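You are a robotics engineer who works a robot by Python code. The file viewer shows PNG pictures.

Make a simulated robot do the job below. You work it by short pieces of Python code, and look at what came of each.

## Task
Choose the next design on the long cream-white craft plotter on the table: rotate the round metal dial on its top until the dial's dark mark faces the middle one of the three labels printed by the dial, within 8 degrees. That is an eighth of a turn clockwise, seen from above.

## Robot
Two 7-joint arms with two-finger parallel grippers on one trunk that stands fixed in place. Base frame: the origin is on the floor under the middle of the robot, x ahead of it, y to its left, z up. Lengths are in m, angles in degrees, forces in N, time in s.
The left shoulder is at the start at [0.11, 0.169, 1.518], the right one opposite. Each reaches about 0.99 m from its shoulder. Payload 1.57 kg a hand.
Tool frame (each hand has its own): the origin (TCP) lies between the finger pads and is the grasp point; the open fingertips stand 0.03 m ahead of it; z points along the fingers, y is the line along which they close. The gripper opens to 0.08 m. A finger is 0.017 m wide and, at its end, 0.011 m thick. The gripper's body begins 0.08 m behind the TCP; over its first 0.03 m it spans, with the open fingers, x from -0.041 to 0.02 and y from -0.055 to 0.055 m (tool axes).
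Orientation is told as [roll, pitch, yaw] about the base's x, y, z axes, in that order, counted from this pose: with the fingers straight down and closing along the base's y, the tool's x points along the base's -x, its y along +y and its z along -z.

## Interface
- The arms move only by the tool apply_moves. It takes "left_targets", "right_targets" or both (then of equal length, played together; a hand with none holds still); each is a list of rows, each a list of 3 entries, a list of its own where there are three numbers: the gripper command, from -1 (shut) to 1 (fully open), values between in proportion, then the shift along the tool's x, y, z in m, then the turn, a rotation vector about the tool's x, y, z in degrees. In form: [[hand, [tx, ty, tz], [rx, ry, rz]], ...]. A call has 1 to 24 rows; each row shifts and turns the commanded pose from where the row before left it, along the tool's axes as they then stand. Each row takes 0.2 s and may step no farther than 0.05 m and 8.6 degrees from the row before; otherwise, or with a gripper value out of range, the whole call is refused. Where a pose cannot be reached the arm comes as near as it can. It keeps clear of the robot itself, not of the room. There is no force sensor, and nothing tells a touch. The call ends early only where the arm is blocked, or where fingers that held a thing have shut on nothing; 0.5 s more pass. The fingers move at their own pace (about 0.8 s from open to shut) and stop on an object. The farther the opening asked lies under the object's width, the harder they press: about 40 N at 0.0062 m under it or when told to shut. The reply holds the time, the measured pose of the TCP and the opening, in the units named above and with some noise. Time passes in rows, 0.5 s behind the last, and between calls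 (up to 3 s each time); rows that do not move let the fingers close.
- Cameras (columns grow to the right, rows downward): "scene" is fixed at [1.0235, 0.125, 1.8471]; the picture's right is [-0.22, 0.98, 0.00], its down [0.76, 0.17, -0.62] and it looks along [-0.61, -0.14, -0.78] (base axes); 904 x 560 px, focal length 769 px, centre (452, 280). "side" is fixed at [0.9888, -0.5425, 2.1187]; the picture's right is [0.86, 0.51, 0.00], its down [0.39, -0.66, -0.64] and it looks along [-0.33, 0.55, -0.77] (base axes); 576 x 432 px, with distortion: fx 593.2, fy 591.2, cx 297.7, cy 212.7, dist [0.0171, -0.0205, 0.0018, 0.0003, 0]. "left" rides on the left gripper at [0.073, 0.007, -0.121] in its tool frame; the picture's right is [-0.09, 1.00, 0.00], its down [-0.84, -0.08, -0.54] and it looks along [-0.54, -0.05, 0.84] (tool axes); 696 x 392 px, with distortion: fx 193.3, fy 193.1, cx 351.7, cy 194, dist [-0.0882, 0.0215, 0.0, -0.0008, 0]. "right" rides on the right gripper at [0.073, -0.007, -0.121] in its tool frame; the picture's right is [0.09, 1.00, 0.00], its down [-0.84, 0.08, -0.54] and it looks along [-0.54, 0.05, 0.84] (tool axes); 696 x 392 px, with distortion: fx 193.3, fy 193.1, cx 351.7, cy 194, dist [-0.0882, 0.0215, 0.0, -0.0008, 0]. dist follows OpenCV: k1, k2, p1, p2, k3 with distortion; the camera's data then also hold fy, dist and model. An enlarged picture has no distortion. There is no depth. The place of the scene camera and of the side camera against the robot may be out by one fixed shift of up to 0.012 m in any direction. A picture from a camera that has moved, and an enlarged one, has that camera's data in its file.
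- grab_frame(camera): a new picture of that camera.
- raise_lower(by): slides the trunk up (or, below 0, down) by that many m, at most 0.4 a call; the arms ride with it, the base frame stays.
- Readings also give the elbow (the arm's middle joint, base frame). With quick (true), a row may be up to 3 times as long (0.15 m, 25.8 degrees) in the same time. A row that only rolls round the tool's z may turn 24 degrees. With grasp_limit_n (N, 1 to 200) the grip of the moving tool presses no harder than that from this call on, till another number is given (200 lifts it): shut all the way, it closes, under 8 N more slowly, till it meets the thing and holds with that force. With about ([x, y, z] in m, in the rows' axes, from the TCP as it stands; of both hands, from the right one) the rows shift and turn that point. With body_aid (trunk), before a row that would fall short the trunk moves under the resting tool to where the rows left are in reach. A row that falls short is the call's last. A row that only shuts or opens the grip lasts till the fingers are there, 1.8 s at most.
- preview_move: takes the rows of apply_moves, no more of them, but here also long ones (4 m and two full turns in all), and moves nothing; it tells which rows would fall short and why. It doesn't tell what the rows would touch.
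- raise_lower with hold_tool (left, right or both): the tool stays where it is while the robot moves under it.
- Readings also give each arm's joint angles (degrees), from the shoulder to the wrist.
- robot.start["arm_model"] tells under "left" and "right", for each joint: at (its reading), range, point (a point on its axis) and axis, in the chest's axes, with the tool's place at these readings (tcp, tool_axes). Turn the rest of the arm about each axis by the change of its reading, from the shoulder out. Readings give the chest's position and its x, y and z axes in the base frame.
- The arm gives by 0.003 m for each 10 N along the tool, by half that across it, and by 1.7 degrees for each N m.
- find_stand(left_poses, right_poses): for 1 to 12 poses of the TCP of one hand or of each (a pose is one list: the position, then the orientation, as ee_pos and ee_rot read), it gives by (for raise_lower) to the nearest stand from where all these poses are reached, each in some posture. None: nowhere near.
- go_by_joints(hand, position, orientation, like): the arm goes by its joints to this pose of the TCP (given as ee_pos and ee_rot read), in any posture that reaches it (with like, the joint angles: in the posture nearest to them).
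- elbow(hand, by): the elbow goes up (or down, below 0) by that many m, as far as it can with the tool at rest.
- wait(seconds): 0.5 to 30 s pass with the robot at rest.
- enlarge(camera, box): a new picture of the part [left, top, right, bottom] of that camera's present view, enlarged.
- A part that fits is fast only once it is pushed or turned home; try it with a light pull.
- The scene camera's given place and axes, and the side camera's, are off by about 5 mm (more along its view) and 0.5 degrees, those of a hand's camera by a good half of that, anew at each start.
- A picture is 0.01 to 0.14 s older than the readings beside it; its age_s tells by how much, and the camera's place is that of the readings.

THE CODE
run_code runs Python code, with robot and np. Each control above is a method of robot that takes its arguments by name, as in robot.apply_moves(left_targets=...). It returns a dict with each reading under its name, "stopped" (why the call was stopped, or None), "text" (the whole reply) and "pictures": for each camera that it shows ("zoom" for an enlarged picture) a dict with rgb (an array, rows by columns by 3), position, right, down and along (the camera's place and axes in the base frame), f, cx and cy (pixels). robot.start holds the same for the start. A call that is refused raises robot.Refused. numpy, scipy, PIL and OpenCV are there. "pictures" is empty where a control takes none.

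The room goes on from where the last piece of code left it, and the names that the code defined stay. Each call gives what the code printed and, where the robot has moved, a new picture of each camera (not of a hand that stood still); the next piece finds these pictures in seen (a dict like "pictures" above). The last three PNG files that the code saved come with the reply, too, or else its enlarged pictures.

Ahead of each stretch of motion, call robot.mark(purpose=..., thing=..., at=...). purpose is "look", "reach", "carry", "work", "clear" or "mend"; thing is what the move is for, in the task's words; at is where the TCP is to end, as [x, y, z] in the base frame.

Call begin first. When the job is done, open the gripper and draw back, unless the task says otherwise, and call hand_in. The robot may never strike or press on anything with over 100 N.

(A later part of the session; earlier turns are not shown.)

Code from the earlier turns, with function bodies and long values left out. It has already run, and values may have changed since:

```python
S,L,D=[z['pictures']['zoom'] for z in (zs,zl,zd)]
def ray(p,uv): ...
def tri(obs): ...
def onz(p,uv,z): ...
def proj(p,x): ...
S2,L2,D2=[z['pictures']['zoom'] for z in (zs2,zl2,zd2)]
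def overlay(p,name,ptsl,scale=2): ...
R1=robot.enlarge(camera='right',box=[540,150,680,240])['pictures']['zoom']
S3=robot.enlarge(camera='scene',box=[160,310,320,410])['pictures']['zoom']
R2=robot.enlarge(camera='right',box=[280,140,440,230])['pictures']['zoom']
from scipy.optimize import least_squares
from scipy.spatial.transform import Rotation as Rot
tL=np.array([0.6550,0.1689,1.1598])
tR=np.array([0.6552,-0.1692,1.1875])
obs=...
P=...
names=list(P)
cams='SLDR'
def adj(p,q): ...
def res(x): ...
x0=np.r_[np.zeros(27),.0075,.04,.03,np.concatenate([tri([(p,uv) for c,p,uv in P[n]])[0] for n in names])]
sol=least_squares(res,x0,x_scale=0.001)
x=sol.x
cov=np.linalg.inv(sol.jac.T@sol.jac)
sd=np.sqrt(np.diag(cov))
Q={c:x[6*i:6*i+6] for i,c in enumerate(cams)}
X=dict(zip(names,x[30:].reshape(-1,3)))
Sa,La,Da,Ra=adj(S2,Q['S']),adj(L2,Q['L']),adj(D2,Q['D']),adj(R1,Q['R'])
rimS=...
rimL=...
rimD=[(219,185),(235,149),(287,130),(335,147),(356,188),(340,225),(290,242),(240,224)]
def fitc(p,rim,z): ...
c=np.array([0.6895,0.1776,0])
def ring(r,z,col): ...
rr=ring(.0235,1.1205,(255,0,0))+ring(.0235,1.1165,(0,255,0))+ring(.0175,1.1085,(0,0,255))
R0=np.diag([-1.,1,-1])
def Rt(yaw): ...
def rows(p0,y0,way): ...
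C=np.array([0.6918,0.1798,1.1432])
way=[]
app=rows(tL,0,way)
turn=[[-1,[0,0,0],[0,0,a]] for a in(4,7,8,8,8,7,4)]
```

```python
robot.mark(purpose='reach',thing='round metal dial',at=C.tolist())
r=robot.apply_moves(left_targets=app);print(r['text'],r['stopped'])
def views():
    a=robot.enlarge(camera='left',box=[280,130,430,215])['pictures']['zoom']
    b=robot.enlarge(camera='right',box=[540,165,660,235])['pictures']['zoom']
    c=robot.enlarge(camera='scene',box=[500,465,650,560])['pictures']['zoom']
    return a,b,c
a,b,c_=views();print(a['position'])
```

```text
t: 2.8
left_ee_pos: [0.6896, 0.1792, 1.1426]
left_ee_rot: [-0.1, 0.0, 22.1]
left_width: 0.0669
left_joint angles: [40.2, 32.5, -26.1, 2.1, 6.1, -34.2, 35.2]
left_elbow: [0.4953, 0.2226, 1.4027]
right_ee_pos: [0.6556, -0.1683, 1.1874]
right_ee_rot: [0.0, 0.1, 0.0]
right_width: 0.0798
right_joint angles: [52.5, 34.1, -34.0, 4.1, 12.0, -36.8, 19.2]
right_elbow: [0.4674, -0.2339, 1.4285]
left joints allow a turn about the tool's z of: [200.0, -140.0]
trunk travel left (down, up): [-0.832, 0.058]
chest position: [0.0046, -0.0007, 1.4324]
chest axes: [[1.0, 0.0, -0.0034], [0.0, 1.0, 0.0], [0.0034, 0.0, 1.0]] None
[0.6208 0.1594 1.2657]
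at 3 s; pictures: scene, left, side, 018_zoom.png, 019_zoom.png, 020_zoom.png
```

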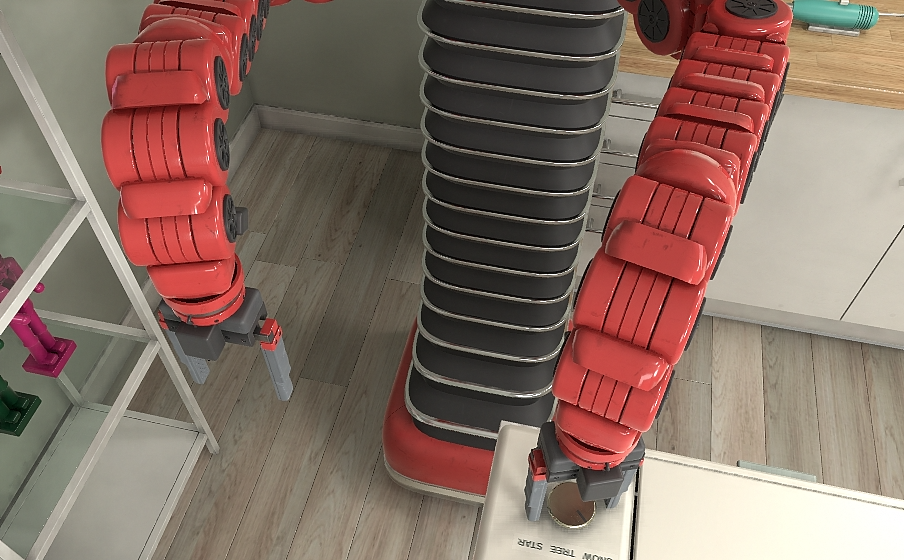

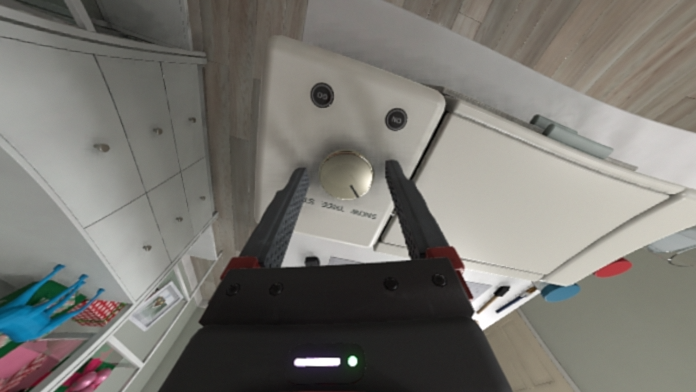

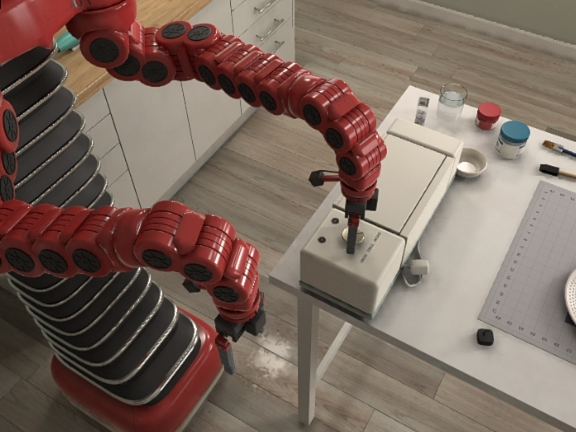

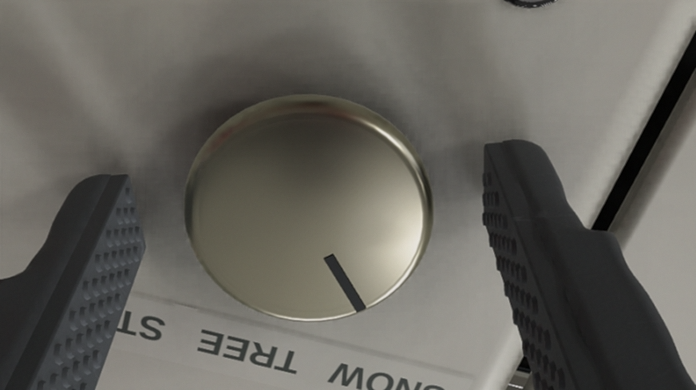

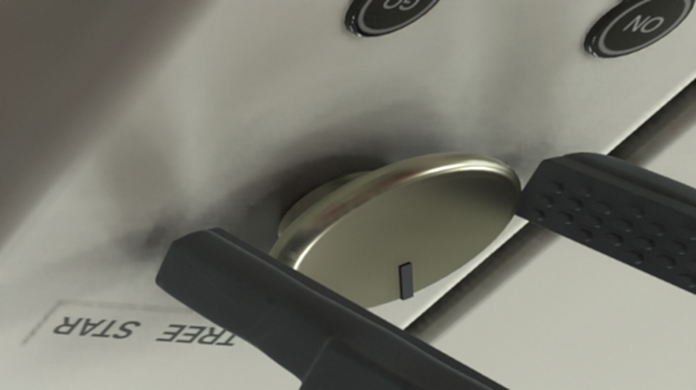

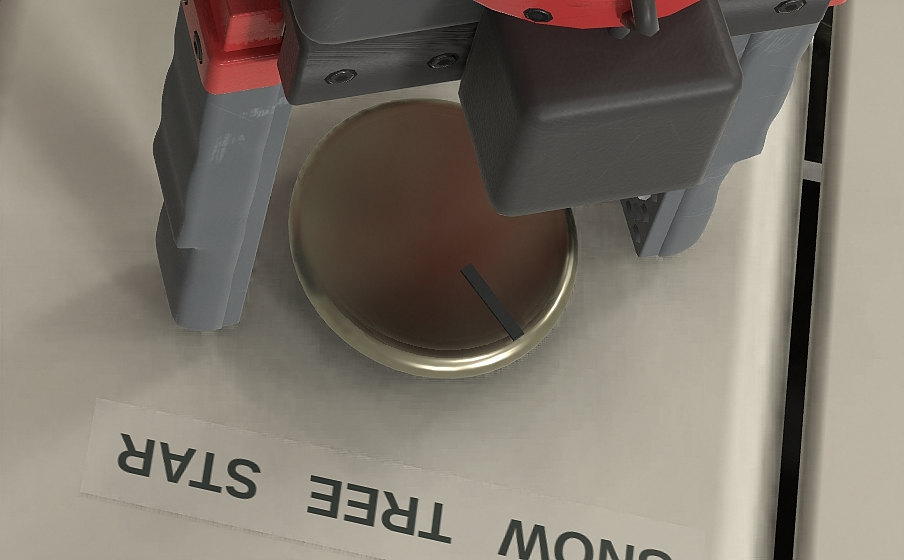

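```python
def adjL(p,yaw):
    M=Rot.from_euler('z',yaw,degrees=True).as_matrix()
    return adj(p,np.r_[M@Q['L'][:3],M@Q['L'][3:]])
aa,ba,ca=adjL(a,22),adj(b,Q['R']),adj(c_,Q['S'])
p1=tri([(aa,(484,222)),(ca,(637,256)),(ba,(514,211))]);p2=tri([(aa,(146,245)),(ca,(238,323))]);print(p1,p2)
mid=(p1[0]+p2[0])/2-0.008*np.array([np.cos(np.radians(22)),np.sin(np.radians(22)),0]);print(mid)
print(np.mean([onz(aa,uv,mid[2]) for uv in[(484,222),(146,245),(128,174),(485,144)]],0))
print(fitc(aa,[(185,208),(205,145),(255,106),(310,94),(370,110),(415,150),(433,207),(415,265),(370,308),(305,322),(240,303),(200,260)],1.1197))
```

```text
(array([0.6852, 0.214 , 1.1149]), [array([-0.4, -0.3, -0.3]), array([-0.2,  0.4,  0.1]), array([ 0.6, -0.1,  0.1])]) (array([0.7112, 0.1508, 1.1137]), [array([-0. , -0.3,  0. ]), array([ 0. ,  0.3, -0. ])])
[0.6908 0.1794 1.1143]
[0.6909 0.1797 1.1143]
(array([0.6924, 0.1802, 0.024 ]), np.float64(0.0005583889441616793))
at 3 s; pictures: none, as the robot has not moved
```

```python
robot.mark(purpose='reach',thing='round metal dial',at=C.tolist())
r=robot.apply_moves(left_targets=[[0.45,[-0.0012,0,0.0012],[0,0,0]],[-1,[0,0,0],[0,0,0]]],grasp_limit_n=22);print(r['text'],r['stopped'])
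if r['stopped'] is None and 0.042<r['left_width']<0.052:
    robot.mark(purpose='work',thing='round metal dial',at=C.tolist())
    r=robot.apply_moves(left_targets=turn);print(r['text'],r['stopped'])
a,b,c_=views()
```

```text
t: 4.1
left_ee_pos: [0.6912, 0.1801, 1.1412]
left_ee_rot: [0.0, 0.2, 22.1]
left_width: 0.0476
left_joint angles: [39.5, 32.5, -25.6, 1.9, 6.1, -34.1, 34.9]
left_elbow: [0.4963, 0.2239, 1.4054]
right_ee_pos: [0.6558, -0.1686, 1.1873]
right_ee_rot: [0.0, 0.1, 0.0]
right_width: 0.0798
right_joint angles: [52.5, 34.1, -34.0, 4.1, 12.0, -36.8, 19.2]
right_elbow: [0.4674, -0.2339, 1.4285]
left joints allow a turn about the tool's z of: [200.0, -140.0]
trunk travel left (down, up): [-0.832, 0.058]
chest position: [0.0049, -0.001, 1.4324]
chest axes: [[1.0, -0.0001, -0.0036], [0.0001, 1.0, 0.0002], [0.0036, -0.0002, 1.0]] None
t: 6.1
left_ee_pos: [0.6912, 0.1802, 1.1412]
left_ee_rot: [-0.1, 0.2, -24.3]
left_width: 0.0478
left_joint angles: [39.5, 32.6, -25.6, 1.8, 6.3, -34.0, -11.4]
left_elbow: [0.499, 0.223, 1.4088]
right_ee_pos: [0.6558, -0.1686, 1.1872]
right_ee_rot: [0.0, 0.1, 0.0]
right_width: 0.0798
right_joint angles: [52.6, 34.1, -34.0, 4.1, 12.0, -36.8, 19.2]
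right_elbow: [0.4674, -0.2339, 1.4285]
left joints allow a turn about the tool's z of: [160.0, -180.0]
trunk travel left (down, up): [-0.832, 0.058]
chest position: [0.005, -0.001, 1.4324]
chest axes: [[1.0, 0.0, -0.0037], [0.0, 1.0, 0.0002], [0.0037, -0.0002, 1.0]] None
at 6 s; pictures: scene, left, side, 024_zoom.png, 025_zoom.png, 026_zoom.png
```

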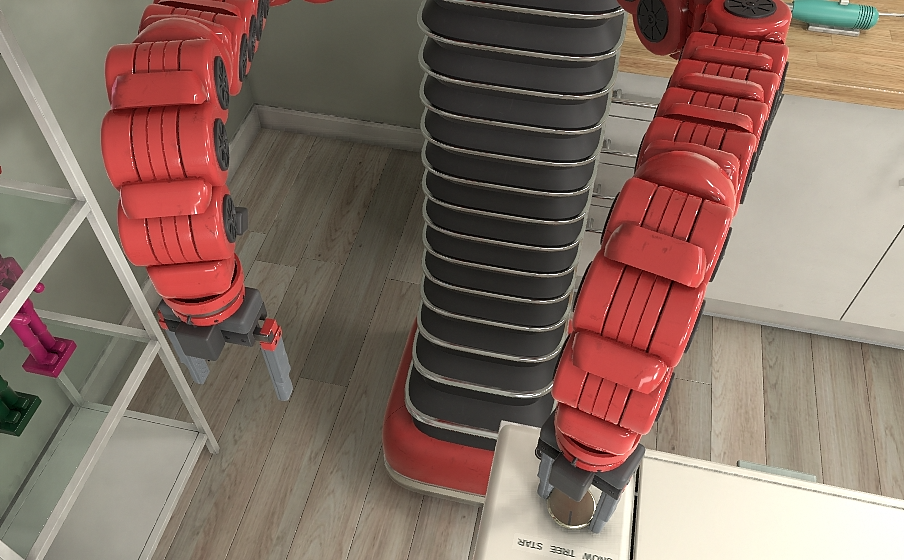

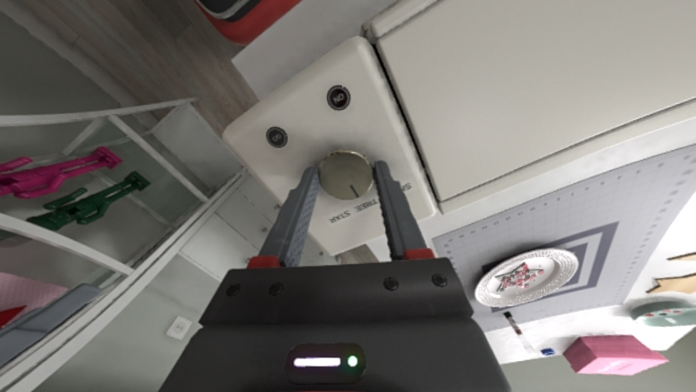

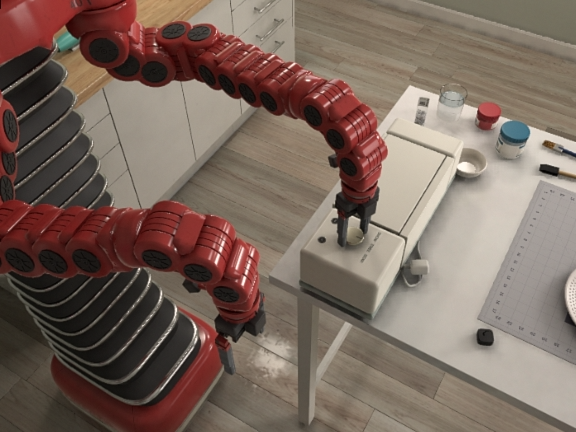

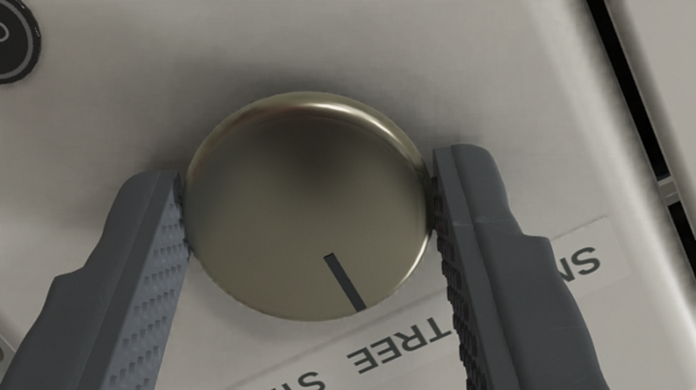

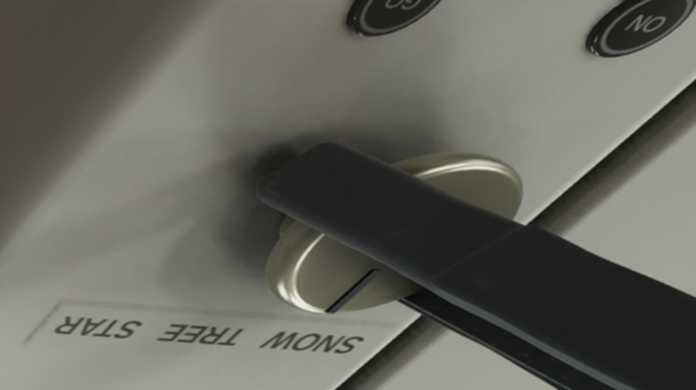

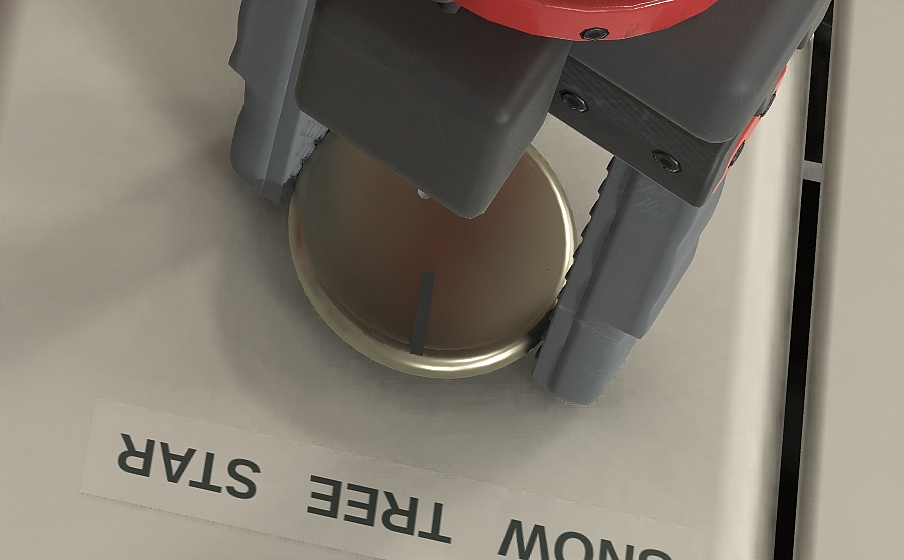

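```python
def ang(p,u1,u2):
    d=onz(p,u2,1.123)-onz(p,u1,1.123);return np.degrees(np.arctan2(d[1],d[0]))
a1=ang(adj(c_,Q['S']),(428,272),(417,354));a2=ang(adjL(a,-24.2),(328,255),(363,309))
d=X['TREE']-C;tg=np.degrees(np.arctan2(d[1],d[0]))
print('start',ang(Sa,(436,267),(490,338)),'now',a1,a2,'TREE bearing',tg)
if abs(a1-tg)<4.5 and abs(a1)<4.5:
    robot.mark(purpose='clear',thing='round metal dial',at=[0.6912,0.1802,1.2412])
    r=robot.apply_moves(left_targets=[[0.65,[0,0,0],[0,0,0]],[0.7,[0,0,-0.012],[0,0,0]],[1,[0,0,-0.028],[0,0,0]],[1,[0,0,-0.036],[0,0,0]],[1,[0,0,-0.024],[0,0,0]]]);print(r['text'],r['stopped'])
    c_=robot.enlarge(camera='scene',box=[500,465,650,560])['pictures']['zoom']
    d_=robot.enlarge(camera='side',box=[305,205,401,277])['pictures']['zoom']
    a=robot.enlarge(camera='left',box=[280,90,430,175])['pictures']['zoom']
```

```text
start 45.061850045042235 now -0.10298952644307305 -0.04490508522498517 TREE bearing -3.051722256464001
t: 8.2
left_ee_pos: [0.6935, 0.1805, 1.2412]
left_ee_rot: [-0.1, 0.1, -24.2]
left_width: 0.08
left_joint angles: [32.8, 34.9, -20.3, 4.2, 10.9, -39.2, -12.2]
left_elbow: [0.5001, 0.2206, 1.4635]
right_ee_pos: [0.6558, -0.1683, 1.1872]
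right_ee_rot: [0.0, 0.1, 0.0]
right_width: 0.0798
right_joint angles: [52.5, 34.1, -34.0, 4.1, 12.0, -36.8, 19.2]
right_elbow: [0.4674, -0.2339, 1.4285]
left joints allow a turn about the tool's z of: [160.0, -180.0]
trunk travel left (down, up): [-0.832, 0.058]
chest position: [0.0048, -0.0008, 1.4324]
chest axes: [[1.0, 0.0001, -0.0036], [-0.0001, 1.0, 0.0001], [0.0036, -0.0001, 1.0]] None
at 8 s; pictures: scene, left, side, 029_zoom.png, 030_zoom.png, 031_zoom.png
```

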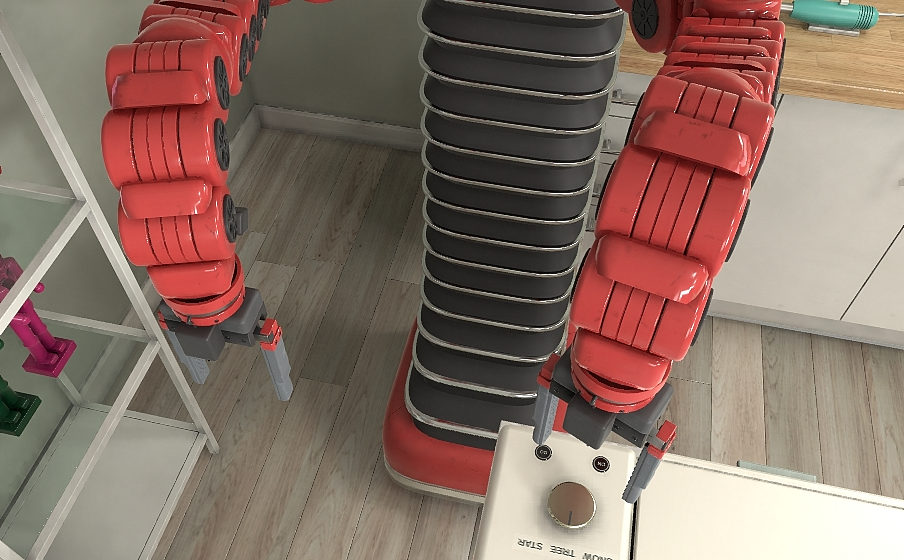

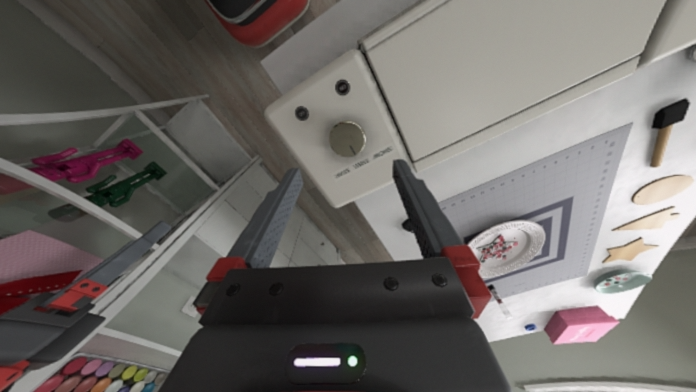

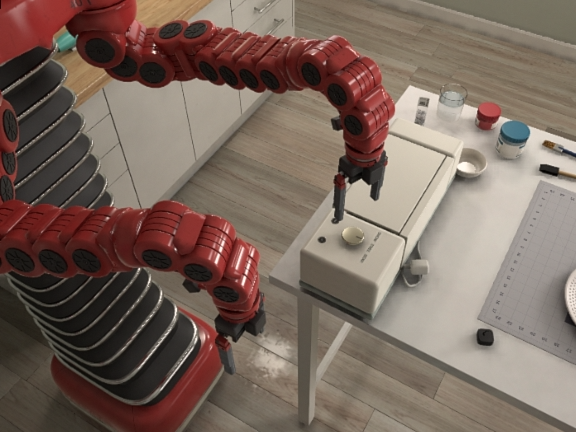

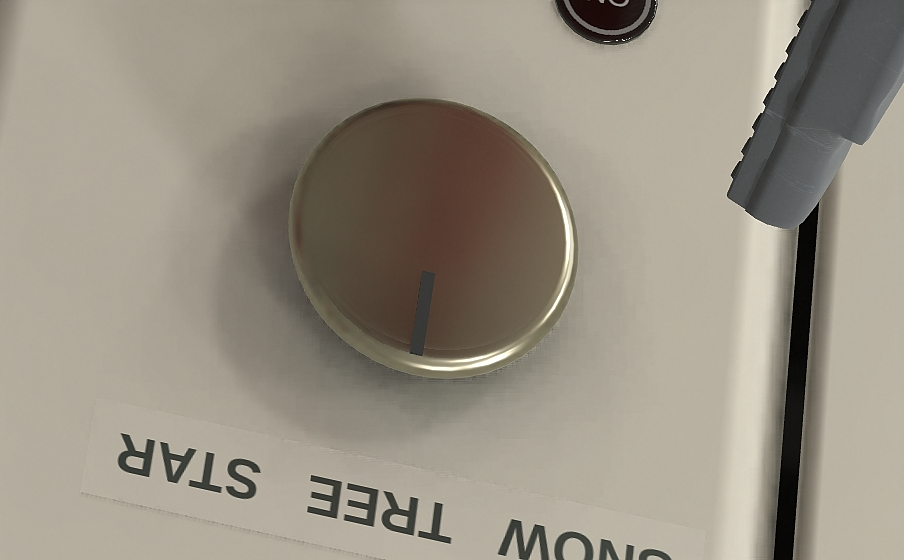

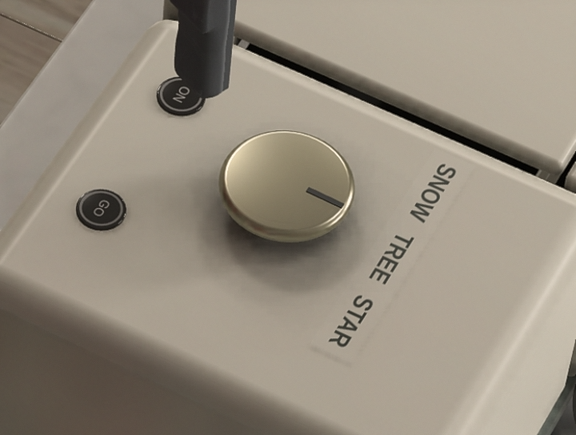

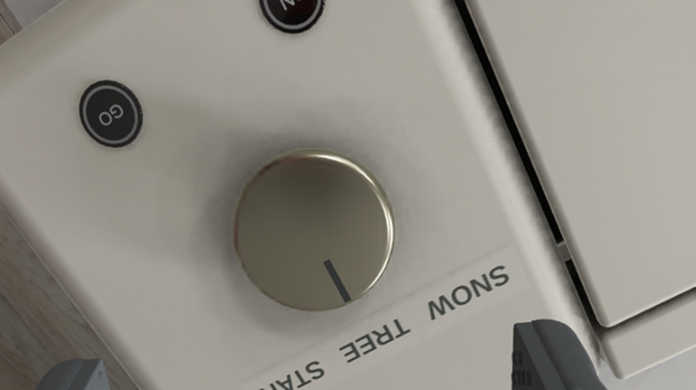

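Request:
hand_in()

```text
Handed in.
```

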